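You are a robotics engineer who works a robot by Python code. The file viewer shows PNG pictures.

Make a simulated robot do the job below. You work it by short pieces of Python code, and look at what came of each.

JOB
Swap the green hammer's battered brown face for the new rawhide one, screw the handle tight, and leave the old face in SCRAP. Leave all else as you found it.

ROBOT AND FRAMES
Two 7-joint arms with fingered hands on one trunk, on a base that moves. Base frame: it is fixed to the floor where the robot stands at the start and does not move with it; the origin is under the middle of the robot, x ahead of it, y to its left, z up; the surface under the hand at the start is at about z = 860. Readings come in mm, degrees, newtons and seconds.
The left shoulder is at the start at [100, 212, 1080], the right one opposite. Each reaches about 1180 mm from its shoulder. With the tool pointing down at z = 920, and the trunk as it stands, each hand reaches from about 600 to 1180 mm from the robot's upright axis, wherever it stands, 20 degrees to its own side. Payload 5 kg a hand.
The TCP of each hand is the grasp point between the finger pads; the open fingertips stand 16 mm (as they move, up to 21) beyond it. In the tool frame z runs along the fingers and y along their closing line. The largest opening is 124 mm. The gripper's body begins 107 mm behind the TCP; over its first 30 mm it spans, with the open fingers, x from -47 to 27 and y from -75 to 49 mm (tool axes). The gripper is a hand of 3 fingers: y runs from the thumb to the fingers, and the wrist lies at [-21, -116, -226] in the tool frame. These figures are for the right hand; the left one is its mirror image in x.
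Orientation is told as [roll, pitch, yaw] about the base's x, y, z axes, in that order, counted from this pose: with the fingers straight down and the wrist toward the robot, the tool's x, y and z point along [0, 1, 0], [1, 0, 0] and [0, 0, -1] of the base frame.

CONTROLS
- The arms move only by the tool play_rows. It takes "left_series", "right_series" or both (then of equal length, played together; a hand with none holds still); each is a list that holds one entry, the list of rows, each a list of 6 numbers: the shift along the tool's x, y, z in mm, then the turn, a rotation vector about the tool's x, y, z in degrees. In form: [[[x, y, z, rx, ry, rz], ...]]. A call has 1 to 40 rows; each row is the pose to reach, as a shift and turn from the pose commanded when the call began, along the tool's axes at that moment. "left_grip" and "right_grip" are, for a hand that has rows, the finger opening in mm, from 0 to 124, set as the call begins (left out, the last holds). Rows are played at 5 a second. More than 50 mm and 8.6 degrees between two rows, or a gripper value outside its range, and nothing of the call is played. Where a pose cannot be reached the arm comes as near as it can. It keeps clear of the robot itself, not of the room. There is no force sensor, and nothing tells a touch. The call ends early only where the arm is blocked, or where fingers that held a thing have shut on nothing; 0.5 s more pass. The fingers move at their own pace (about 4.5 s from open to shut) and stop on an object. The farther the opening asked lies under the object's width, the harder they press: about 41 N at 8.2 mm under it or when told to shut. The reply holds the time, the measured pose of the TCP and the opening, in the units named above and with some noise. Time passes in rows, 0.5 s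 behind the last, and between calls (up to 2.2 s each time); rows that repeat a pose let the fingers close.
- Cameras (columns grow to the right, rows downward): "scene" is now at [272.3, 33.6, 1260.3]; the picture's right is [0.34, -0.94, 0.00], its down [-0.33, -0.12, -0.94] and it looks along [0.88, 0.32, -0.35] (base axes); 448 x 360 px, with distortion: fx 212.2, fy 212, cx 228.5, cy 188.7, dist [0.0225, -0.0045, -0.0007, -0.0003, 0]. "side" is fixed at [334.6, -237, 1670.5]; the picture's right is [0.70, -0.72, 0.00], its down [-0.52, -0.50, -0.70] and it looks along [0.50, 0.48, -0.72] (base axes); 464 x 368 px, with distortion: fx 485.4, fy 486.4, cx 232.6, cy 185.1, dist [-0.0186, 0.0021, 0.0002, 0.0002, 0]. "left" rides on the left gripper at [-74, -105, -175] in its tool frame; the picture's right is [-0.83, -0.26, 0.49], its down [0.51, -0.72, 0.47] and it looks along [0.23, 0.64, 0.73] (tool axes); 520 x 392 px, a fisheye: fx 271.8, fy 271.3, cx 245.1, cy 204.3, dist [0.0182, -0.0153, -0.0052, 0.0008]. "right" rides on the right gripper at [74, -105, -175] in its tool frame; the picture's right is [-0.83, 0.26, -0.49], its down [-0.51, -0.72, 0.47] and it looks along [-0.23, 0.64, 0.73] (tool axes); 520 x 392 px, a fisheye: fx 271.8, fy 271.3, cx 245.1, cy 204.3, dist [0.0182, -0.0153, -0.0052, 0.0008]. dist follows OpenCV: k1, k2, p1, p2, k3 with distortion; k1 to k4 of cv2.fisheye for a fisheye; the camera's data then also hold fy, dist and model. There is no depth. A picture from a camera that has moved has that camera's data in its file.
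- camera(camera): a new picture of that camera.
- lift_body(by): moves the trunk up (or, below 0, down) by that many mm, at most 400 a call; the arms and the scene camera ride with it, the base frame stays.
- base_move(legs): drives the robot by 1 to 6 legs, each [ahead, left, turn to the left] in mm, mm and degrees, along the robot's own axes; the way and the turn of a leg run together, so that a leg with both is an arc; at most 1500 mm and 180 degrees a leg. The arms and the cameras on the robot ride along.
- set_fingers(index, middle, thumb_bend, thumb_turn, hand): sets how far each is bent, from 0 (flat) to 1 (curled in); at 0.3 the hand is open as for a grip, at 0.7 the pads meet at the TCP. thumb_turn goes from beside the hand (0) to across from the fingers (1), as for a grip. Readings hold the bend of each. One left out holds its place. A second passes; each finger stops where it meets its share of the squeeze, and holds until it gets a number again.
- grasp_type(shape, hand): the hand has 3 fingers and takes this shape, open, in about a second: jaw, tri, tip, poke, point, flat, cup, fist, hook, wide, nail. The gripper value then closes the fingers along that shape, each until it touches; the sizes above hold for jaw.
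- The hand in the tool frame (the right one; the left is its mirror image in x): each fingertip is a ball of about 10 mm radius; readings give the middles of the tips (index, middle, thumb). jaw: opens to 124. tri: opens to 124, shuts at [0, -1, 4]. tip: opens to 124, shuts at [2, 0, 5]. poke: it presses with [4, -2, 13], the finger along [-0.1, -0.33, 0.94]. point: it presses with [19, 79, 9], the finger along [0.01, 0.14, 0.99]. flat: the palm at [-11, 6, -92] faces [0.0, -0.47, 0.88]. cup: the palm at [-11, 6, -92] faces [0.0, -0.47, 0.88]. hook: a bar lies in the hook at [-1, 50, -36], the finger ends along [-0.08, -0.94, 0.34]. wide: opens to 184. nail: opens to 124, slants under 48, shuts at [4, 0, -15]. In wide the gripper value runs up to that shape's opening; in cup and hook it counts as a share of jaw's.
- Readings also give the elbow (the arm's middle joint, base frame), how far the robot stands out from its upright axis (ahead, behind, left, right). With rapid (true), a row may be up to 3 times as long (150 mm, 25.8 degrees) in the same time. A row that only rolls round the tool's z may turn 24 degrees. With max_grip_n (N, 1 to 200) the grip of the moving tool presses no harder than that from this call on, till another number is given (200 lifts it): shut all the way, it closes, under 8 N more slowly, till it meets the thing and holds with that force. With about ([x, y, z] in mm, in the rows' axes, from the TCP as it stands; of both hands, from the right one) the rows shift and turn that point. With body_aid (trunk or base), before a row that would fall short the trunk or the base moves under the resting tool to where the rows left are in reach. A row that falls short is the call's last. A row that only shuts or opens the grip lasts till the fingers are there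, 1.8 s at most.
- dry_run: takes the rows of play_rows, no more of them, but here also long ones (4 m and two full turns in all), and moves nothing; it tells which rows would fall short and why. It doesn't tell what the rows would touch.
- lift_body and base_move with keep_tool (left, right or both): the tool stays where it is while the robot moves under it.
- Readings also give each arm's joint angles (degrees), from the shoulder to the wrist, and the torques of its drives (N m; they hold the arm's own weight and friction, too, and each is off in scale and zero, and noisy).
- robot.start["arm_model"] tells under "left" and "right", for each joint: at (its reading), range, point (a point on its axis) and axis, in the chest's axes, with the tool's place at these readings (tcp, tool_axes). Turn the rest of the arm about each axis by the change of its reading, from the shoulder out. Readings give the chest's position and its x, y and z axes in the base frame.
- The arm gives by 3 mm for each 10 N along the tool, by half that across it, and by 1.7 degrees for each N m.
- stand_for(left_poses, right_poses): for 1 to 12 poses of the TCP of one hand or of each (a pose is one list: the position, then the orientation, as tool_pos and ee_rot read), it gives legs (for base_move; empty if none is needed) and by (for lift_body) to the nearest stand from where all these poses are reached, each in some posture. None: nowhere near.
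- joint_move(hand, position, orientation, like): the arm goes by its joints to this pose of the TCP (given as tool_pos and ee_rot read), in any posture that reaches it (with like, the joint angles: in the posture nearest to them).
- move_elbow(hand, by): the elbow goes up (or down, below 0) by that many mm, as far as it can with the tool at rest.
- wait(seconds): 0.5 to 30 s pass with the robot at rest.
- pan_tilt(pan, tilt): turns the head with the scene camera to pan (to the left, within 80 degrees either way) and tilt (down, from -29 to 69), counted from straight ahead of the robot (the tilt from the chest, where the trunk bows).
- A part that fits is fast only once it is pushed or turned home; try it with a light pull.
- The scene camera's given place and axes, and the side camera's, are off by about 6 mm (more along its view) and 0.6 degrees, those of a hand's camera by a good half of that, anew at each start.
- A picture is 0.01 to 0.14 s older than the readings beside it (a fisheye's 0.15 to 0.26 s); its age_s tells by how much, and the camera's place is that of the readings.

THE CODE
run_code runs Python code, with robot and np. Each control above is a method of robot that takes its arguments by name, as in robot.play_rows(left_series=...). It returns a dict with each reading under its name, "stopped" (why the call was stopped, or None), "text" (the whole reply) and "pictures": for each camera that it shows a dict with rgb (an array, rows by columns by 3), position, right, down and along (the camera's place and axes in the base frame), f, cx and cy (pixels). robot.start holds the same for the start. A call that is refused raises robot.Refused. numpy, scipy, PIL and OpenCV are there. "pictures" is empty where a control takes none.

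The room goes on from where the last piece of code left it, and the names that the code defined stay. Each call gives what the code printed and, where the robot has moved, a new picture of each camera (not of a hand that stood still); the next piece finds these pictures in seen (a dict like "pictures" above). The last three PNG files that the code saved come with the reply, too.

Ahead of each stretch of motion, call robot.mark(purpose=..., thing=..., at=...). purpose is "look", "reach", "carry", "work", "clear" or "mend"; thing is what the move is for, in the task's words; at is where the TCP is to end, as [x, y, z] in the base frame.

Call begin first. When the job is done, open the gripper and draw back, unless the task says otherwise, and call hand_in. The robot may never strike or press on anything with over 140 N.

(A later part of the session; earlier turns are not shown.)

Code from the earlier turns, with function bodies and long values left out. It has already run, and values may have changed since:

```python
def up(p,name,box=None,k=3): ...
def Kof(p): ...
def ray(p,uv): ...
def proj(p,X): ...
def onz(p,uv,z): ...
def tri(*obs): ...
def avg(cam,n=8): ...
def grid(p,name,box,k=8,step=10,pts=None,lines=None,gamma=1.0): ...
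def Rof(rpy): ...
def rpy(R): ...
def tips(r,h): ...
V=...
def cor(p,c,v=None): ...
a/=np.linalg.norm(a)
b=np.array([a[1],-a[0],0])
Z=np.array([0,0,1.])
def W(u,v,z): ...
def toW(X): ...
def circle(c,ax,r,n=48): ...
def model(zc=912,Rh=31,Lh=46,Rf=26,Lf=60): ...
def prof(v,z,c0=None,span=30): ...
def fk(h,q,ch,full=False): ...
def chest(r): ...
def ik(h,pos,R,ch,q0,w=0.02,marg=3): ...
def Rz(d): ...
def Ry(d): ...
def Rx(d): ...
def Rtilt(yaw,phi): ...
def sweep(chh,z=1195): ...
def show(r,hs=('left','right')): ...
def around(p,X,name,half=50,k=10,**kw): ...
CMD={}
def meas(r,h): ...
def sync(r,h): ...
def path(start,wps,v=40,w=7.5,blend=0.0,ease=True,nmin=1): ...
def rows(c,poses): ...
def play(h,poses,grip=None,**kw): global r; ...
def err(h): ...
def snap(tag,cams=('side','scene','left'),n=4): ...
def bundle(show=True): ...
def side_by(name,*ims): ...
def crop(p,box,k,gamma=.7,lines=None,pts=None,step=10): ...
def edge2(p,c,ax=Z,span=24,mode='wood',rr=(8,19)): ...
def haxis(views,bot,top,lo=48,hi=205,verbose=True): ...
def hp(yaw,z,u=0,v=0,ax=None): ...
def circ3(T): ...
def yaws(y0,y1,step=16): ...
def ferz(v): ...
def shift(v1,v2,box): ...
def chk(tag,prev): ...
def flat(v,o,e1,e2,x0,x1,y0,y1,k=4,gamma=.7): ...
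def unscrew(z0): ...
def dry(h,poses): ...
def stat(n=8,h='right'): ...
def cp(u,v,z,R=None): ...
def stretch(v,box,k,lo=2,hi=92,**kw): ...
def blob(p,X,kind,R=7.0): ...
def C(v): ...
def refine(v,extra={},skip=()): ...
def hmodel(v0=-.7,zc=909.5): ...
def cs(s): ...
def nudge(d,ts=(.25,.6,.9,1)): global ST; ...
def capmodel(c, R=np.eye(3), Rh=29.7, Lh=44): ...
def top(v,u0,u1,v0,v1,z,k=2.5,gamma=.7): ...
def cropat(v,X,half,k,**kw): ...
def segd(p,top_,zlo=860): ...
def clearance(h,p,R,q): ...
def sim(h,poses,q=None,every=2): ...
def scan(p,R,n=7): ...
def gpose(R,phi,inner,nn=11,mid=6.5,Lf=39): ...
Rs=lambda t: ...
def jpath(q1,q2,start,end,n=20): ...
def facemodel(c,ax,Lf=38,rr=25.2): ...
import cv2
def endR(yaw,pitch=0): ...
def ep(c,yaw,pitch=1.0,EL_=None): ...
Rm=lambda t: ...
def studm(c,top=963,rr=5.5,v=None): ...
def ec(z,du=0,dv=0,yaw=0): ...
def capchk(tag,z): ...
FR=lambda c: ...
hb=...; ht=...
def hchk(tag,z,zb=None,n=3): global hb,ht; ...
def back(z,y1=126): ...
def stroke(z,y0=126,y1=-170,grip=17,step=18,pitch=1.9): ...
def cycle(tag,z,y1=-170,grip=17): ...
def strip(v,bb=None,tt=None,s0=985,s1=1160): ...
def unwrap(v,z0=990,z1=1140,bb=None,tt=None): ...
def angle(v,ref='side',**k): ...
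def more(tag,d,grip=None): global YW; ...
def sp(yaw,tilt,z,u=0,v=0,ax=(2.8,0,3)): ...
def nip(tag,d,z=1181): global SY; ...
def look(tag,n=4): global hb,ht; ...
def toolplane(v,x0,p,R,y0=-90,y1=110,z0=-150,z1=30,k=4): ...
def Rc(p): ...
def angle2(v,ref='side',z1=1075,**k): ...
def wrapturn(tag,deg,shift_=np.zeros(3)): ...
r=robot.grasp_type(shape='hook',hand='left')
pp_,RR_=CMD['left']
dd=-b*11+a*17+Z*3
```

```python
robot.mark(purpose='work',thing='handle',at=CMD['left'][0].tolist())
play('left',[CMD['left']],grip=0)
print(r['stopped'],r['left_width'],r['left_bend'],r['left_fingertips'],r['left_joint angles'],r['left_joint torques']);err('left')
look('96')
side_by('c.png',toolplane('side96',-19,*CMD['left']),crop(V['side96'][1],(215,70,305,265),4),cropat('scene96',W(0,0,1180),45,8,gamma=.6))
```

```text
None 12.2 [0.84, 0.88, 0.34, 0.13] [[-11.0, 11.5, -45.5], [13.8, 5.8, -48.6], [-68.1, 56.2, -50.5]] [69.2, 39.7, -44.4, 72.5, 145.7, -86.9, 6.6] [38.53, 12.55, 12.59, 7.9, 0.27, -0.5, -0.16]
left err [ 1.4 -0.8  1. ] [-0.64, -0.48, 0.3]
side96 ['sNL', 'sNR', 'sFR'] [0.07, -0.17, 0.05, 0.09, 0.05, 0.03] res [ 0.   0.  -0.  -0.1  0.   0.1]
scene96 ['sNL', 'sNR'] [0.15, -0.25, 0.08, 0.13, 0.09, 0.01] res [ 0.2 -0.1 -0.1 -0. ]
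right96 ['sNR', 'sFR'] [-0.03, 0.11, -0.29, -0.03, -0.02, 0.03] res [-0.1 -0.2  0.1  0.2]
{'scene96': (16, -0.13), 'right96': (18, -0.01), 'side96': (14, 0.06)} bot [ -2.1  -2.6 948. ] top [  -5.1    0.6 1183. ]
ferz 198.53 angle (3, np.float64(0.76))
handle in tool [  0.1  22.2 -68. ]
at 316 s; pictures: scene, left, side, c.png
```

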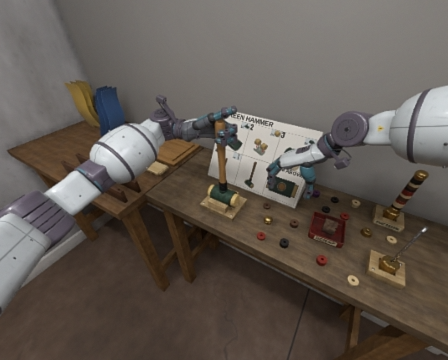

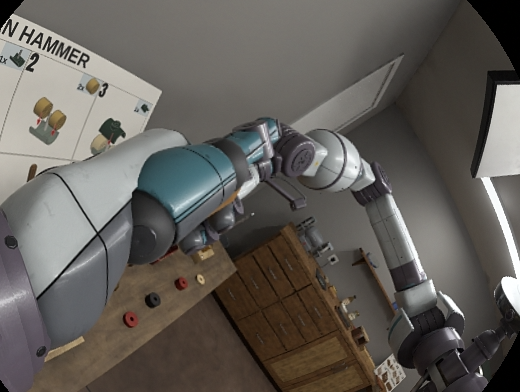

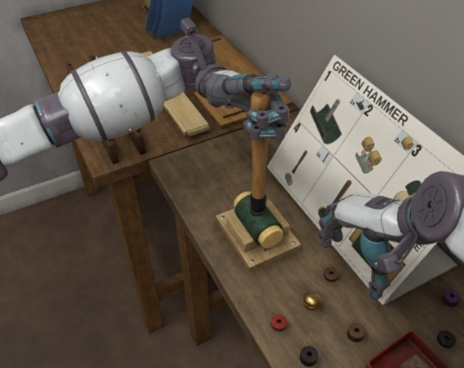

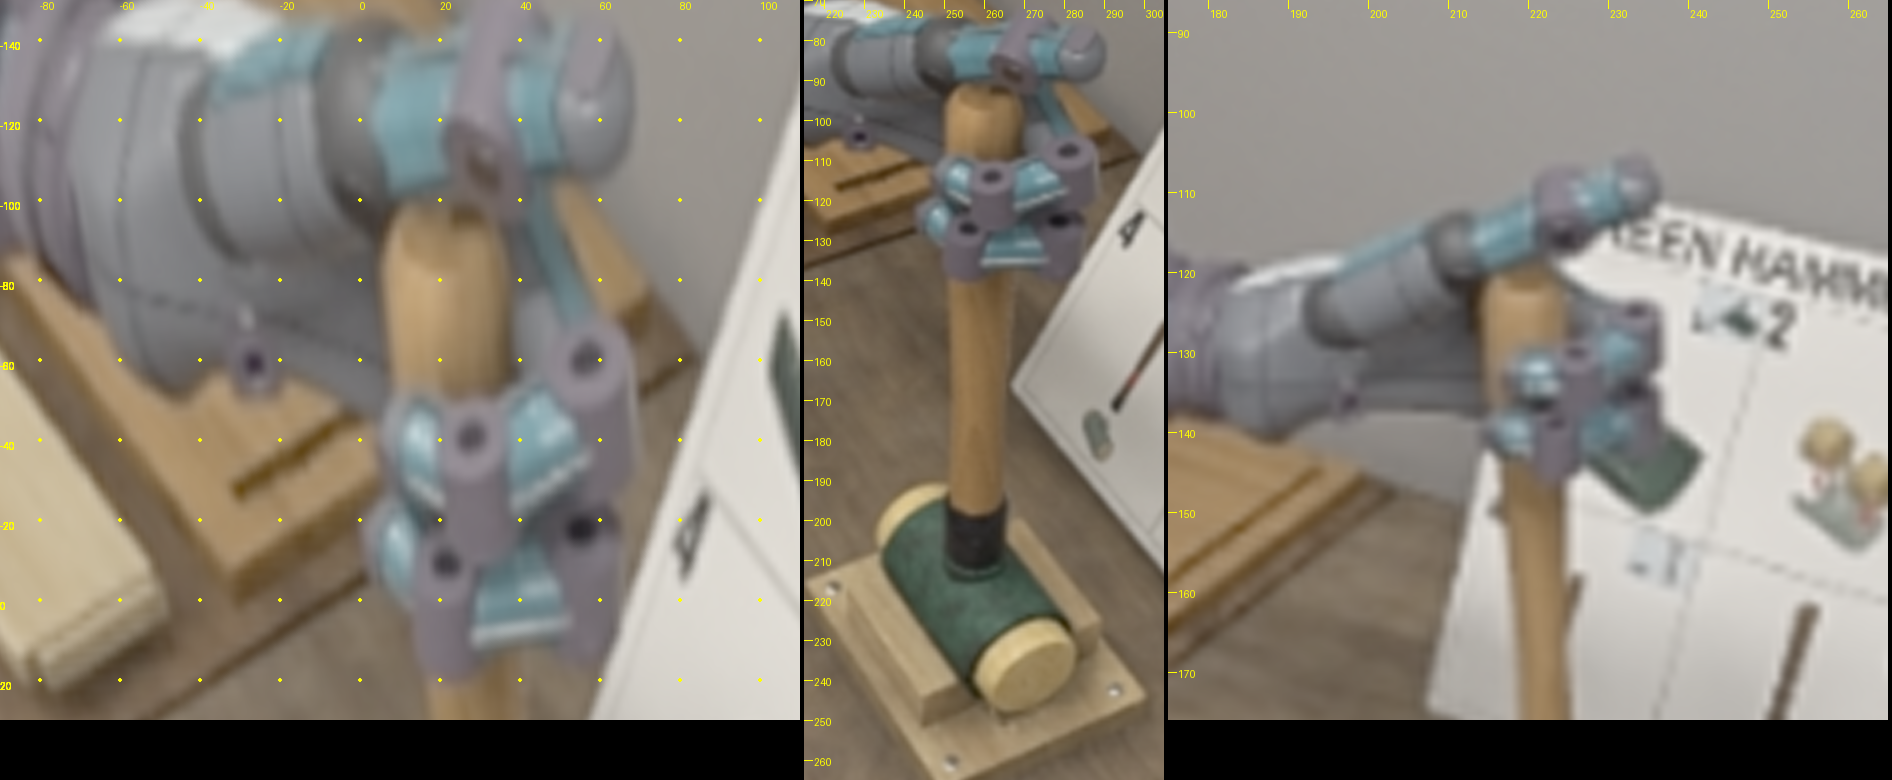

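```python
HT=np.array([0,22.2,-68.])
wrapturn('97',14,b*3.8-a*2.3)
print(r['left_width'])
side_by('c.png',toolplane('side97',-19,*CMD['left']),crop(V['side97'][1],(215,70,305,265),4),cropat('scene97',W(0,0,1180),45,8,gamma=.6))
side_by('d.png',*[cv2.resize(np.repeat((unwrap(v,z1=1100)*2000+128).clip(0,255).astype(np.uint8)[...,None],3,2),None,fx=2.5,fy=2.5) for v in('side','side89','side95','side96','side97')])
side_by('e.png',*[cropat(v,W(0,0,915),55,6,gamma=.6) for v in('right96','right97')])
```

```text
[0.88, 0.93, 0.77, 0.13] [[-9.4, 4.2, -49.9], [13.6, -3.5, -55.9], [-68.1, 56.2, -50.5]] [74.4, 33.7, -46.6, 61.7, 145.9, -103.5, 4.6] [43.76, 11.08, 12.07, 6.88, 0.07, -0.58, 0.11]
left err [-0.4 -1.8  2.3] [-0.69, -0.41, 0.7]
side97 ['sNL', 'sNR', 'sFR'] [0.06, -0.17, 0.06, 0.09, 0.05, 0.03] res [ 0.   0.  -0.  -0.1  0.   0.1]
scene97 ['sNL', 'sNR'] [0.15, -0.27, 0.07, 0.14, 0.09, 0.01] res [ 0.1 -0.1 -0.1 -0.1]
right97 ['sNR', 'sFR'] [0.06, 0.34, -0.16, -0.09, 0.01, -0.02] res [-0.1 -0.   0.1  0.1]
{'side97': (15, -0.19), 'right97': (18, 0.1), 'scene97': (17, 0.05)} bot [ -2.3  -2.4 948. ] top [  -4.8    2.8 1183. ]
ferz 198.26 angle (-1, np.float64(0.66))
handle in tool [  1.5  16.7 -70.1]
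angle2 (1, 0.84)
6.6
at 317 s; pictures: scene, left, side, c.png, d.png, e.png
```

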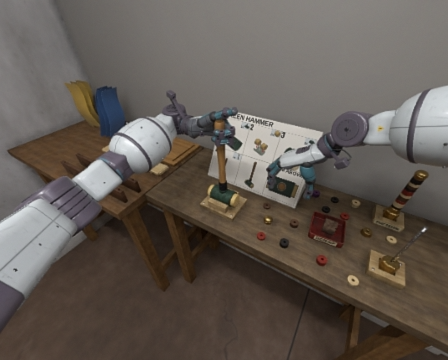

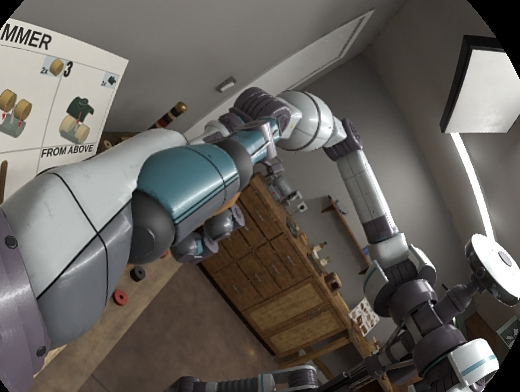

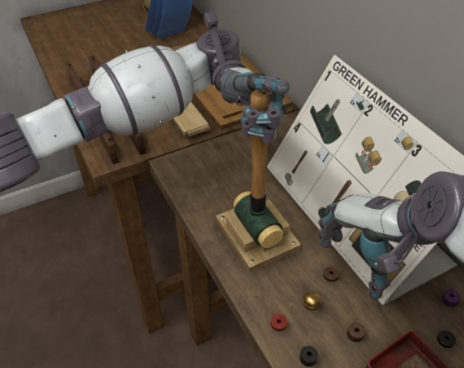

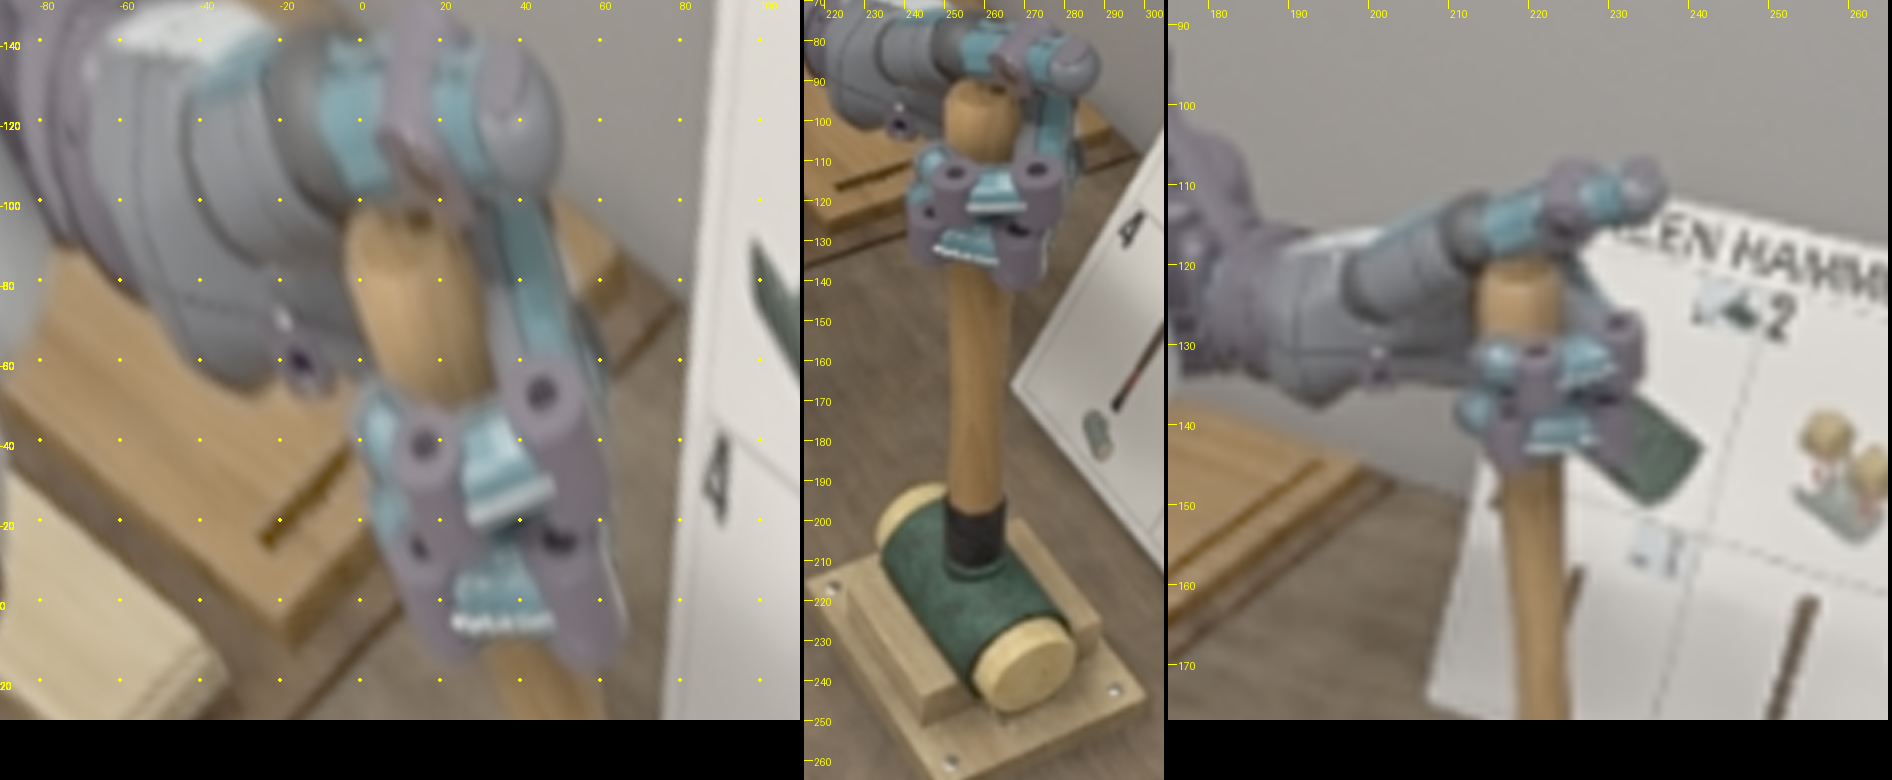

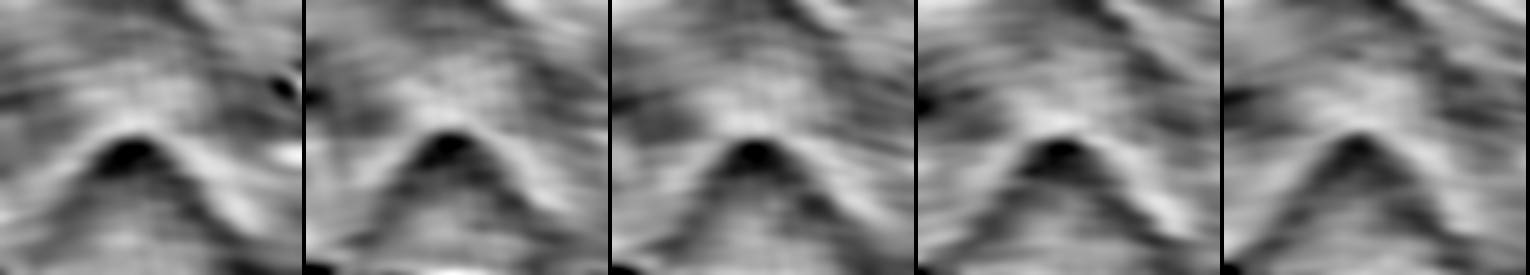

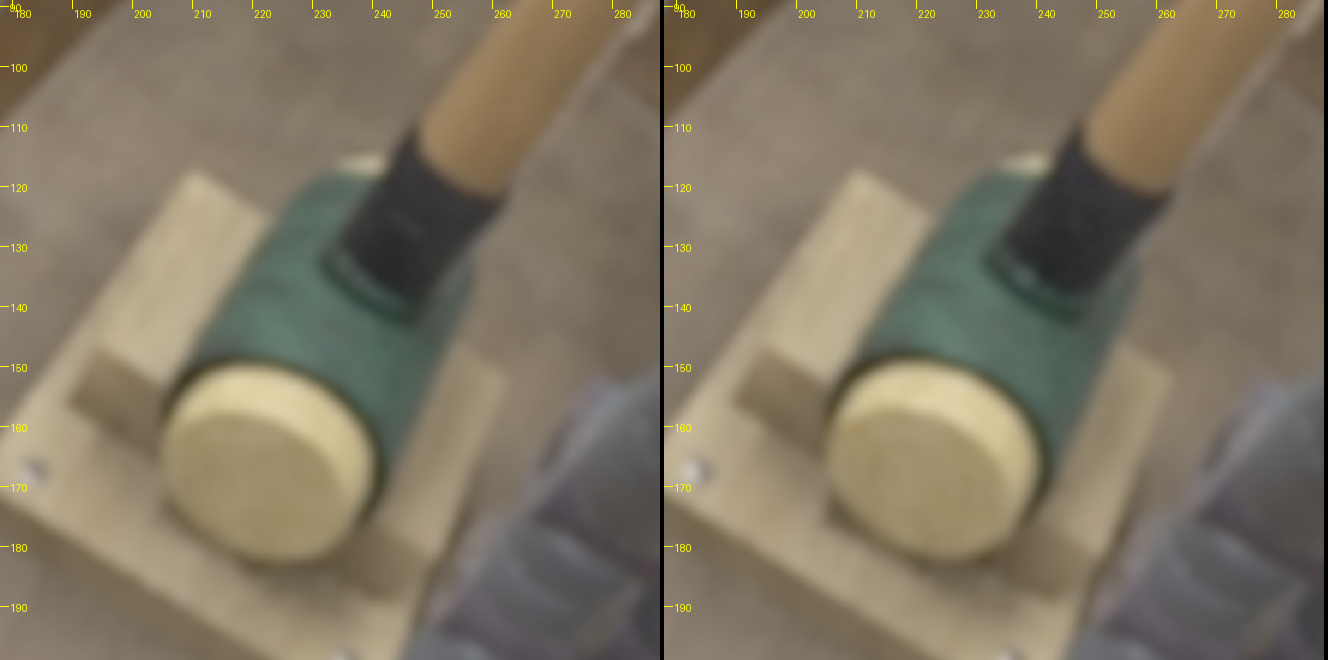

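```python
am=robot.start['arm_model']['left']
try: print([j['range'] for j in am['joints']])
except Exception as e: print(str(am)[:900])
HT=np.array([1.5,16.7,-70.1]);pp_,RR_=CMD['left'];c_=pp_+RR_@HT
if dry('left',[(c_+b*4-a*5-Rz(-y)@RR_@HT,Rz(-y)@RR_) for y in(3,6,9)]):
    wrapturn('98',9,b*4-a*5-Z*.5)
    print(r['left_width'])
    side_by('c.png',toolplane('side98',-19,*CMD['left']),crop(V['side98'][1],(215,70,305,265),4),cropat('scene98',W(0,0,1180),45,8,gamma=.6))
    side_by('d.png',*[cv2.resize(np.repeat((unwrap(v,z1=1100)*2000+128).clip(0,255).astype(np.uint8)[...,None],3,2),None,fx=2.5,fy=2.5) for v in('side','side89','side96','side97','side98')])
    side_by('e.png',*[cropat(v,W(0,0,915),50,6,gamma=.6) for v in('right72','right97','right98')])
```

```text
{'at': [90.08, 65.6, -11.24, 104.93, 68.77, -102.02, 18.63], 'range': [[-66.0, 170.0], [-23.0, 147.0], [-147.0, 147.0], [2.0, 144.0], [-164.0, 164.0], [-115.0, 115.0], [-172.0, 172.0]], 'point': [[20.0, 127.9, 0.0], [20.0, 211.7, 0.0], [79.3, 342.4, 0.1], [223.9, 644.5, 35.5], [248.9, 631.2, 178.5], [268.0, 537.4, 463.2], [320.7, 537.4, 447.5]], 'axis': [[0.0, -1.0, 0.0], [-0.0014, 0.0, 1.0], [-0.413, -0.9107, -0.0006], [0.8935, -0.4051, -0.1936], [-0.0637, 0.3124, -0.9478], [-0.0908, -0.9476, -0.3062], [-0.9588, 0.0, 0.2842]], 'slides': [False, False, False, False, False, False, False], 'tcp': [495.2, 516.1, 350.7], 'tool_axes': [[-0.0001, 1.0, -0.0001], [0.804, 0.0001, 0.5946], [0.5946, -0.0001, -0.804]]}
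every row is in reach
left fingertips at the last pose, as now bent (base frame): [[807.0, 182.0, 1190.0], [812.0, 190.0, 1166.0], [819.0, 131.0, 1248.0]]
[0.88, 0.93, 0.77, 0.13] [[-10.0, 2.6, -50.1], [14.2, -3.9, -57.5], [-67.7, 55.3, -51.2]] [77.6, 29.3, -48.1, 54.4, 145.7, -113.6, 3.1] [44.64, 8.16, 10.64, 7.46, -0.51, -0.87, 0.19]
left err [-1.2 -1.8  2.1] [-1.02, -0.06, 1.3]
side98 ['sNL', 'sNR', 'sFR'] [0.07, -0.15, 0.04, 0.09, 0.05, 0.01] res [ 0.  -0.   0.  -0.1 -0.   0. ]
scene98 ['sNL', 'sNR'] [0.13, -0.25, 0.09, 0.13, 0.08, 0.01] res [ 0.2 -0.  -0.1 -0.1]
right98 ['sNR', 'sFR'] [0.04, 0.31, -0.27, -0.08, 0.01, -0.01] res [-0.2 -0.1  0.2  0.1]
{'side98': (13, -0.3), 'scene98': (18, 0.08), 'right98': (17, 0.07)} bot [ -1.4  -1.5 948. ] top [  -1.1    0.8 1183. ]
ferz 198.23 angle (-7, np.float64(0.63))
handle in tool [  0.5  14.9 -72. ]
angle2 (-5, 0.87)
5.8
at 319 s; pictures: scene, left, side, c.png, d.png, e.png
```

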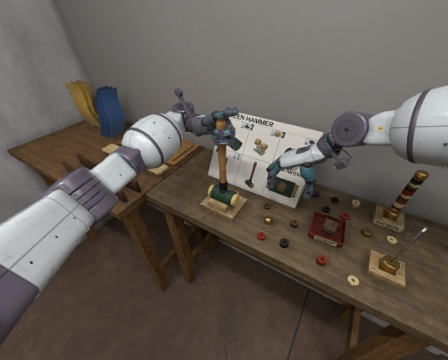

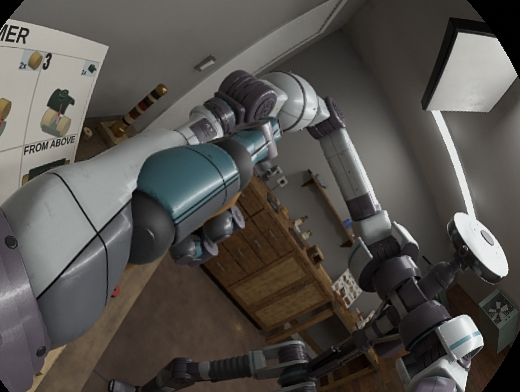

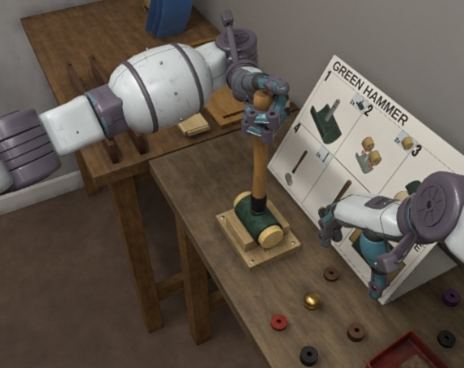

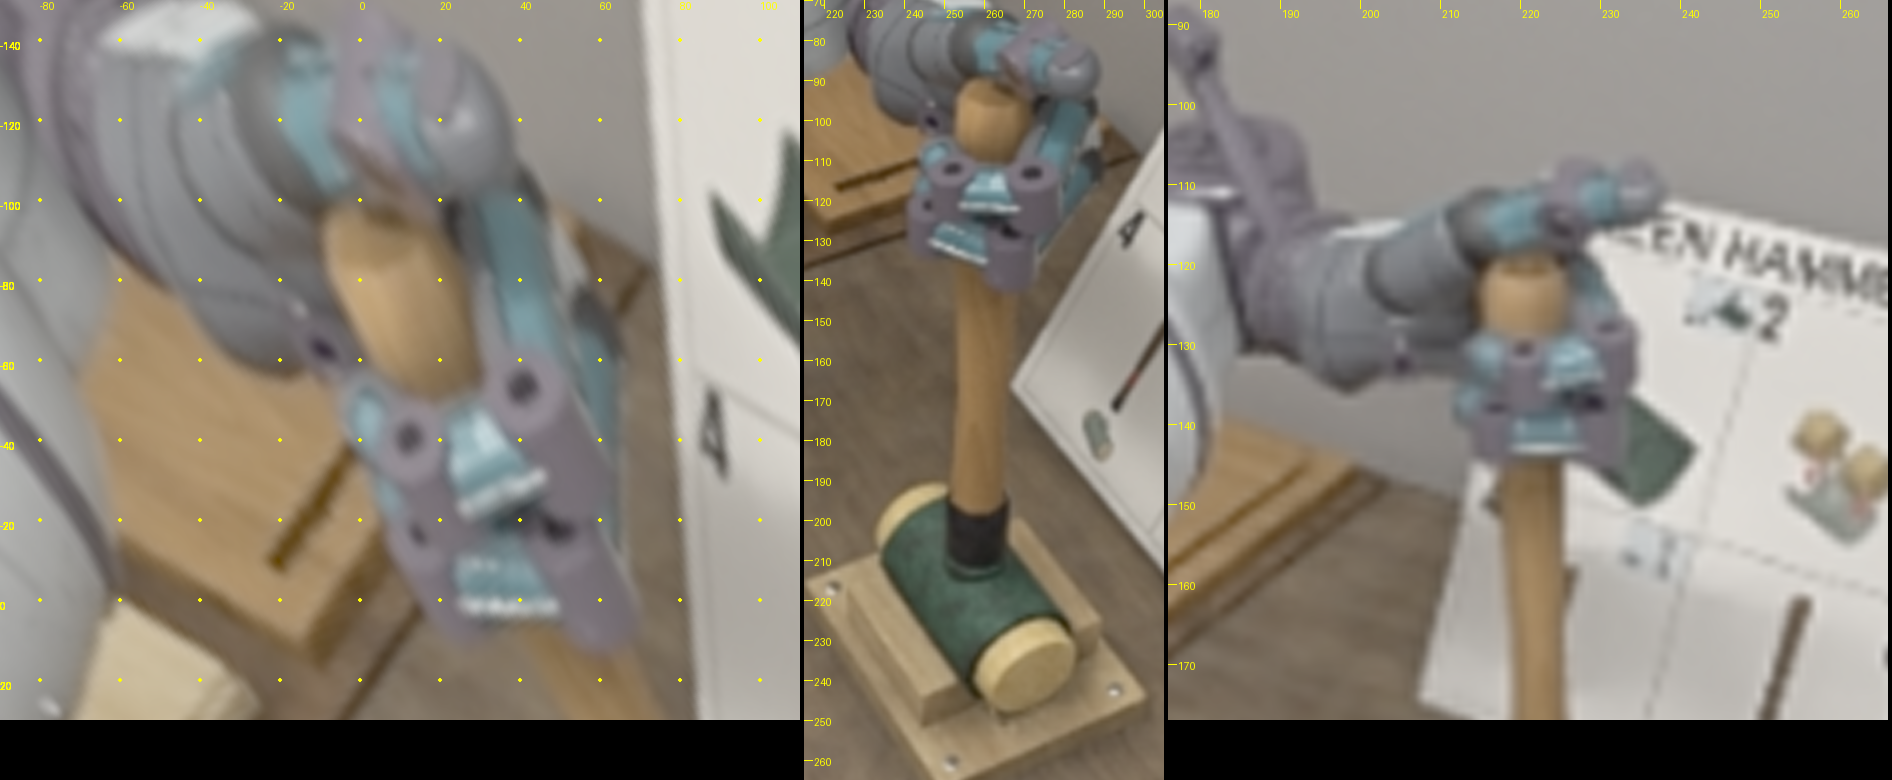

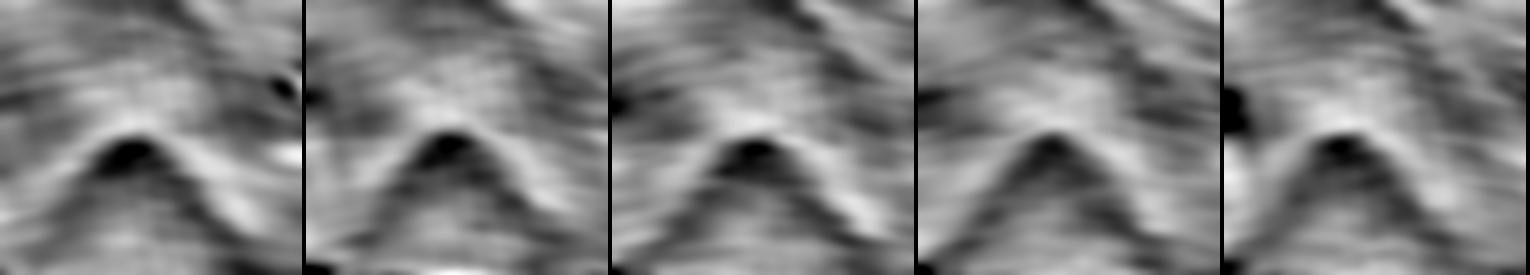

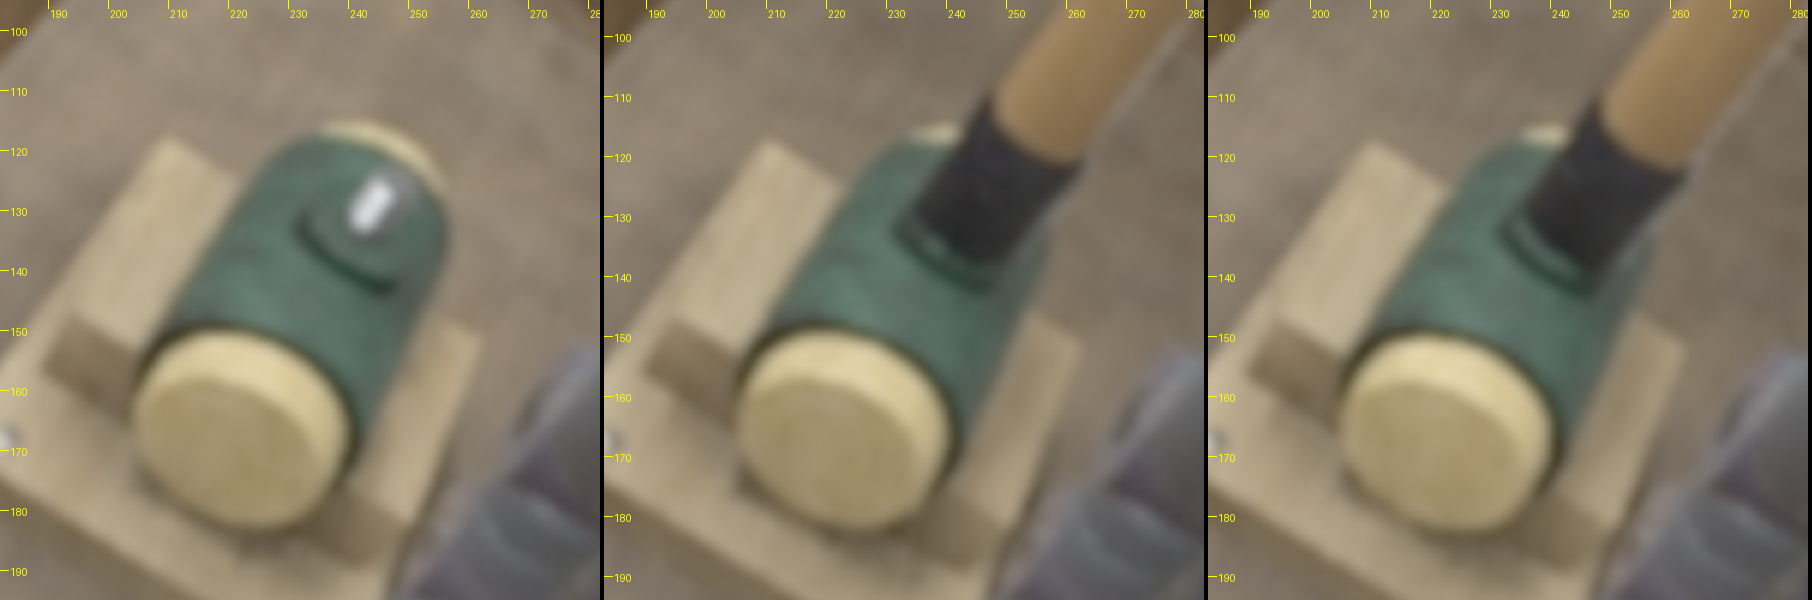

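```python
play('left',[CMD['left']],grip=70)
print(r['left_width'],r['left_bend'],r['left_fingertips'],r['left_joint angles'],r['left_joint torques']);err('left')
look('99');print('angle2',angle2('side99',bb=hb,tt=ht))
side_by('d.png',*[cv2.resize(np.repeat((unwrap(v,z1=1100)*2000+128).clip(0,255).astype(np.uint8)[...,None],3,2),None,fx=2.5,fy=2.5) for v in('side','side89','side97','side98','side99')])
```

```text
22.8 [0.79, 0.76, 0.76, 0.13] [[-11.5, 16.5, -35.4], [14.1, 19.1, -30.1], [-62.5, 59.4, -50.9]] [78.3, 29.3, -48.4, 53.9, 144.7, -114.4, 2.6] [41.97, 3.58, 8.83, 7.99, -0.64, 0.48, 0.13]
left err [0.3 1.9 3.5] [-0.36, -1.02, 0.7]
side99 ['sNL', 'sNR', 'sFR'] [0.07, -0.16, 0.05, 0.09, 0.05, 0.02] res [ 0.  -0.  -0.  -0.1 -0.   0.1]
scene99 ['sNR'] [0.13, -0.25, 0.03, 0.13, 0.06, -0.01] res [ 0.  -0.1]
right99 ['sNR', 'sFR'] [0.05, 0.2, -0.12, -0.05, 0.01, -0.02] res [-0.1  0.   0.1  0. ]
{'side99': (12, 0.23), 'right99': (17, -0.0), 'scene99': (15, -0.09)} bot [ -1.6  -2.7 948. ] top [  -1.5   -2.  1183. ]
ferz 198.24 angle (-5, np.float64(0.55))
handle in tool [  3.   19.5 -67.8]
angle2 (-4, 0.81)
at 320 s; pictures: scene, left, side, d.png
```

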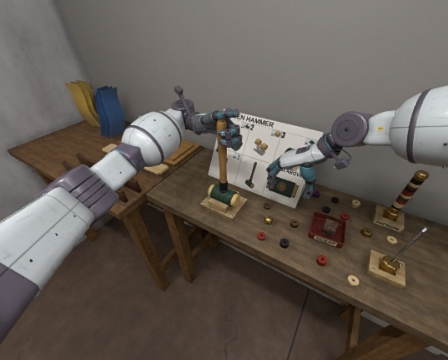

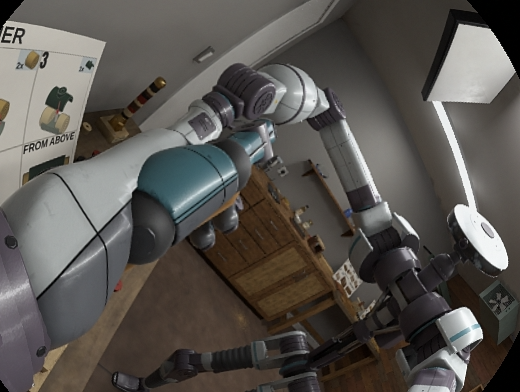

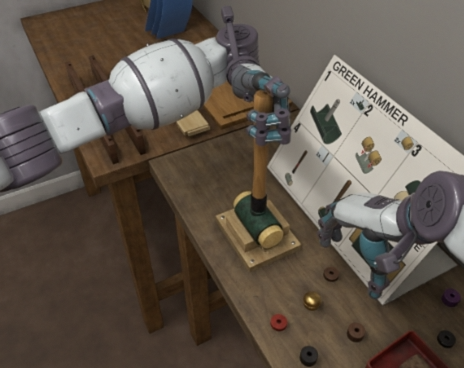

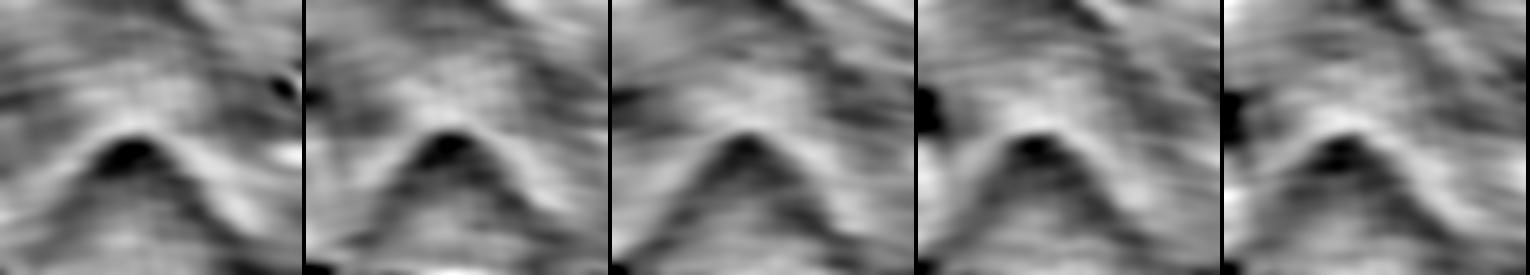

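```python
HT=np.array([1.5,17.5,-70.]);pp_,RR_=CMD['left'];c_=pp_+RR_@HT
play('left',[(c_+Z*2*y/34-Rz(y)@RR_@HT,Rz(y)@RR_) for y in yaws(0,34,7)])
err('left')
play('left',[CMD['left']],grip=0)
if r['left_width']>9: play('left',[CMD['left']]*2)
print(r['left_width'],r['left_bend'],r['left_fingertips'],r['left_joint angles'],r['left_joint torques']);err('left')
look('100');print('angle2',angle2('side100',bb=hb,tt=ht))
pm_,Rm_=meas(r,'left');HT=Rm_.T@(ht-pm_);cor_=W(-.5,-1.8,1183)-ht;print(cor_)
if np.linalg.norm(cor_)<10 and HT[2]<-62:
    wrapturn('101',18,cor_)
    print(r['left_width'])
    side_by('c.png',toolplane('side101',-19,*CMD['left']),crop(V['side101'][1],(215,70,305,265),4),cropat('right101',W(0,0,915),50,6,gamma=.6))
    side_by('d.png',*[cv2.resize(np.repeat((unwrap(v,z1=1100)*2000+128).clip(0,255).astype(np.uint8)[...,None],3,2),None,fx=2.5,fy=2.5) for v in('side','side99','side100','side101')])
```

```text
left err [2.1 2.4 1.9] [0.53, -0.61, -0.3]
14.5 [0.84, 0.84, 0.76, 0.11] [[-11.2, 9.9, -44.3], [14.5, 9.0, -43.4], [-66.0, 56.9, -52.1]] [65.3, 42.3, -42.5, 79.6, 145.0, -72.9, 8.7] [39.03, 13.9, 13.68, 8.25, -0.19, -0.27, -0.23]
left err [0.9 0.4 3.4] [-1.65, 0.4, 0.29]
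side100 ['sNL', 'sNR', 'sFR'] [0.07, -0.17, 0.07, 0.09, 0.05, 0.02] res [ 0.1  0.  -0.  -0.1 -0.   0.1]
scene100 ['sNL', 'sNR'] [0.11, -0.27, 0.09, 0.14, 0.07, 0.01] res [ 0.2 -0.  -0.1 -0.1]
right100 ['sNR', 'sFR'] [-0.06, 0.08, -0.19, -0.02, -0.02, 0.0] res [-0.1 -0.1  0.1  0.1]
{'scene100': (20, 0.09), 'right100': (17, 0.07), 'side100': (15, -0.22)} bot [ -1.7  -2.9 948. ] top [  -3.9   -0.  1183. ]
ferz 198.49 angle (-6, np.float64(0.76))
handle in tool [  2.1  13.3 -69.2]
angle2 (-5, 0.84)
[ 2.7 -2.7  0. ]
[0.86, 0.86, 0.77, 0.11] [[-10.0, 5.6, -46.7], [14.5, 6.2, -44.9], [-67.0, 57.6, -52.6]] [71.9, 35.7, -45.3, 66.7, 145.8, -94.5, 6.7] [43.11, 9.98, 12.09, 7.86, -0.66, 0.23, -0.48]
left err [0.7 0.4 3.1] [-1.07, 0.64, 0.89]
side101 ['sNL', 'sNR', 'sFR'] [0.07, -0.16, 0.05, 0.09, 0.05, 0.02] res [ 0.  -0.  -0.  -0.1  0.   0.1]
scene101 ['sNL', 'sNR'] [0.13, -0.29, 0.08, 0.15, 0.08, 0.01] res [ 0.1 -0.  -0.1 -0.1]
right101 ['sNR', 'sFR'] [0.05, 0.19, 0.01, -0.05, 0.02, -0.02] res [-0.   0.1  0.  -0. ]
{'right101': (17, -0.05), 'side101': (14, 0.27), 'scene101': (16, -0.14)} bot [ -1.4  -3.3 948. ] top [  -1.9   -2.3 1183. ]
ferz 198.3 angle (-6, np.float64(0.7))
handle in tool [  2.2  13.4 -67.9]
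angle2 (-5, 0.8)
12.4
at 326 s; pictures: scene, left, side, c.png, d.png
```

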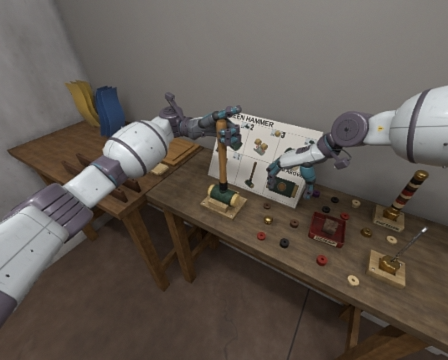

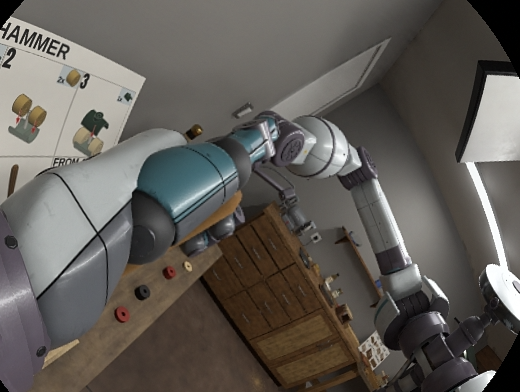

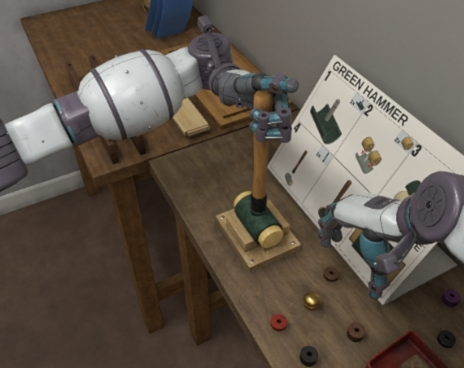

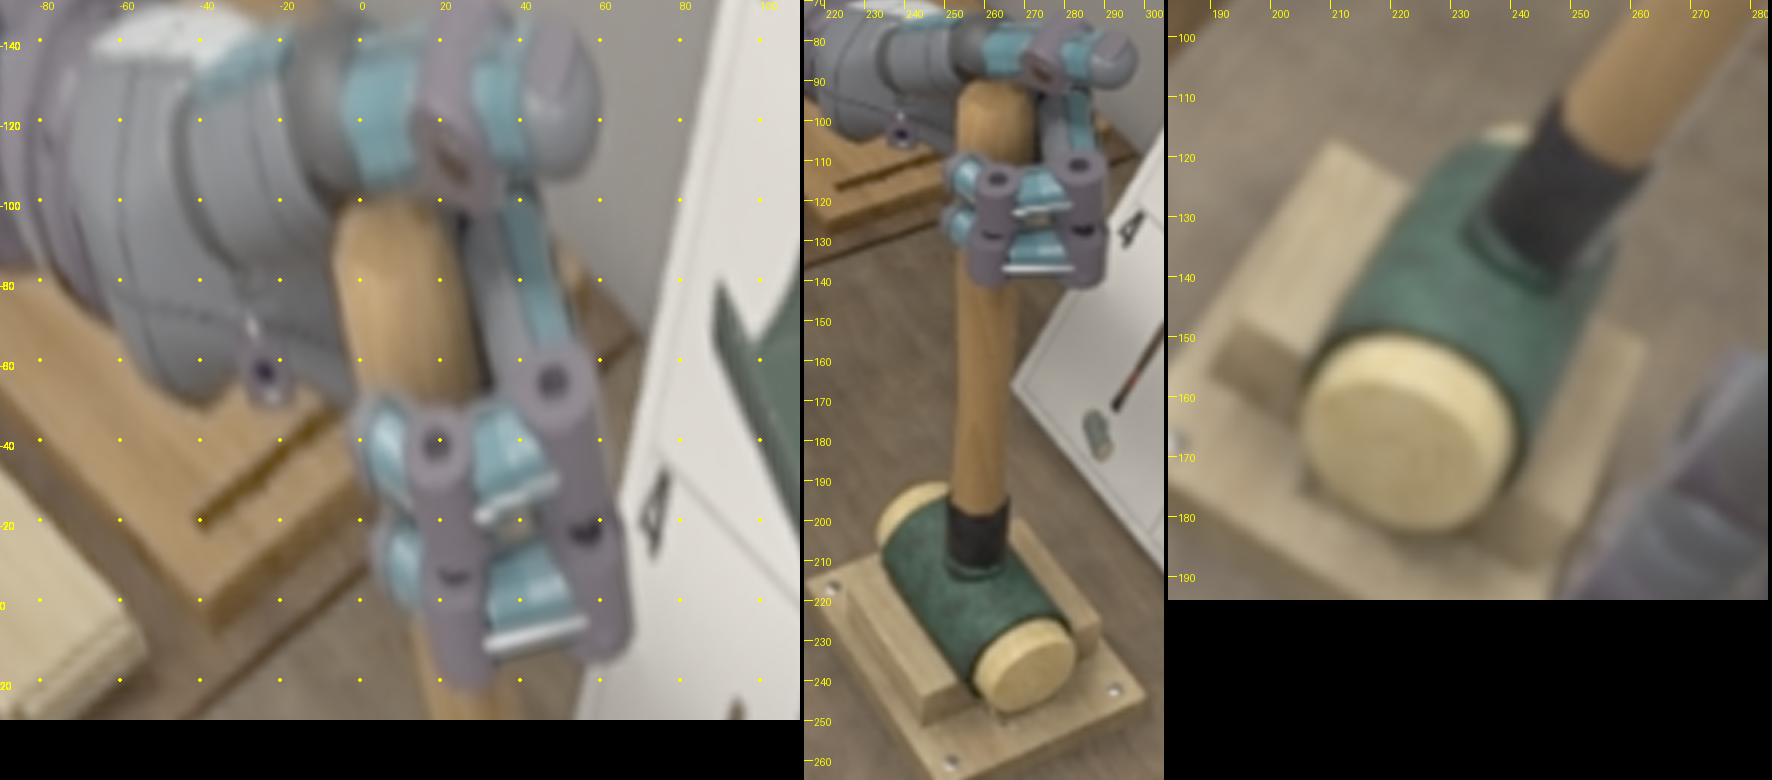

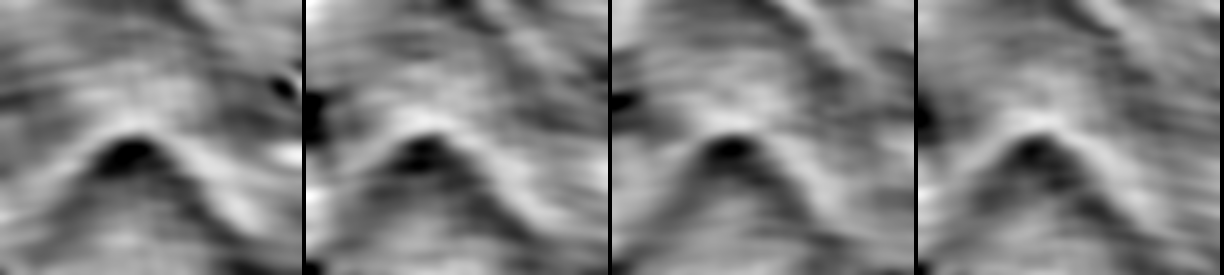

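```python
pp_,RR_=CMD['left']
away=-RR_@np.array([0,7,12.]);away[2]=0
robot.mark(purpose='clear',thing='handle',at=(pp_+away+Z*125).tolist())
play('left',[(pp_+Z*z,RR_) for z in(1,2,3,3.5,4,4.5)],grip=124)
print(r['left_width'],r['left_bend'],r['left_fingertips']);err('left')
look('102',n=2)
if r['left_width']>20 and np.linalg.norm(toW(ht)[:2])<9:
    play('left',path(CMD['left'],[(pp_+Z*16+away*.12,RR_,5),(pp_+Z*34+away,RR_,9),(pp_+Z*125+away,RR_,22)],blend=.6))
    print(r['left_width'],r['left_bend'],r['left_fingertips']);err('left')
    look('103');print('angle2',angle2('side103',bb=hb,tt=ht))
    side_by('c.png',crop(V['side'][1],(215,70,305,265),4),crop(V['side103'][1],(215,70,305,265),4),cropat('right103',W(0,0,915),50,7,gamma=.6))
```

```text
40.0 [0.59, 0.52, 0.77, 0.13] [[-12.3, 41.9, -19.2], [13.5, 46.8, -12.5], [-61.3, 59.5, -52.3]]
left err [1.5 1.9 0.1] [0.12, 0.19, 0.4]
side102 ['sNL', 'sNR', 'sFR'] [0.06, -0.16, 0.06, 0.09, 0.05, 0.02] res [ 0.   0.  -0.  -0.1 -0.   0.1]
scene102 ['sNL', 'sNR'] [0.14, -0.25, 0.07, 0.13, 0.08, 0.02] res [ 0.1 -0.1 -0.1 -0. ]
right102 ['sNR', 'sFR'] [0.02, -0.04, -0.17, -0.0, -0.01, 0.06] res [-0.  -0.2  0.   0.2]
{'right102': (17, -0.02), 'side102': (17, 0.06), 'scene102': (19, -0.11)} bot [ -1.5  -3.8 948. ] top [  -1.3   -3.5 1183. ]
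ferz 198.5 angle (-5, np.float64(0.78))
handle in tool [  4.6  15.1 -66. ]
40.0 [0.59, 0.52, 0.34, 0.14] [[-12.3, 41.9, -19.2], [13.5, 46.8, -12.5], [-61.7, 59.1, -50.9]]
left err [ 2.8  1.3 -1. ] [0.21, 0.24, 0.0]
side103 ['sNL', 'sNR', 'sFR'] [0.08, -0.15, 0.05, 0.09, 0.05, 0.01] res [ 0.  -0.   0.  -0.1 -0.   0.1]
scene103 ['sNL', 'sNR'] [0.11, -0.25, 0.1, 0.13, 0.08, 0.01] res [ 0.2 -0.  -0.2 -0.1]
right103 ['sNR', 'sFR'] [0.11, -0.01, -0.25, 0.0, 0.02, 0.0] res [-0.1 -0.1  0.2  0.1]
{'side103': (17, 0.07), 'right103': (17, -0.1), 'scene103': (18, -0.12)} bot [ -1.6  -1.9 948. ] top [  -2.8    0.9 1183. ]
ferz 198.21 angle (-5, np.float64(0.84))
handle in tool [123.6  16.9 -51.6]
angle2 (-5, 0.89)
at 330 s; pictures: scene, left, side, c.png
```

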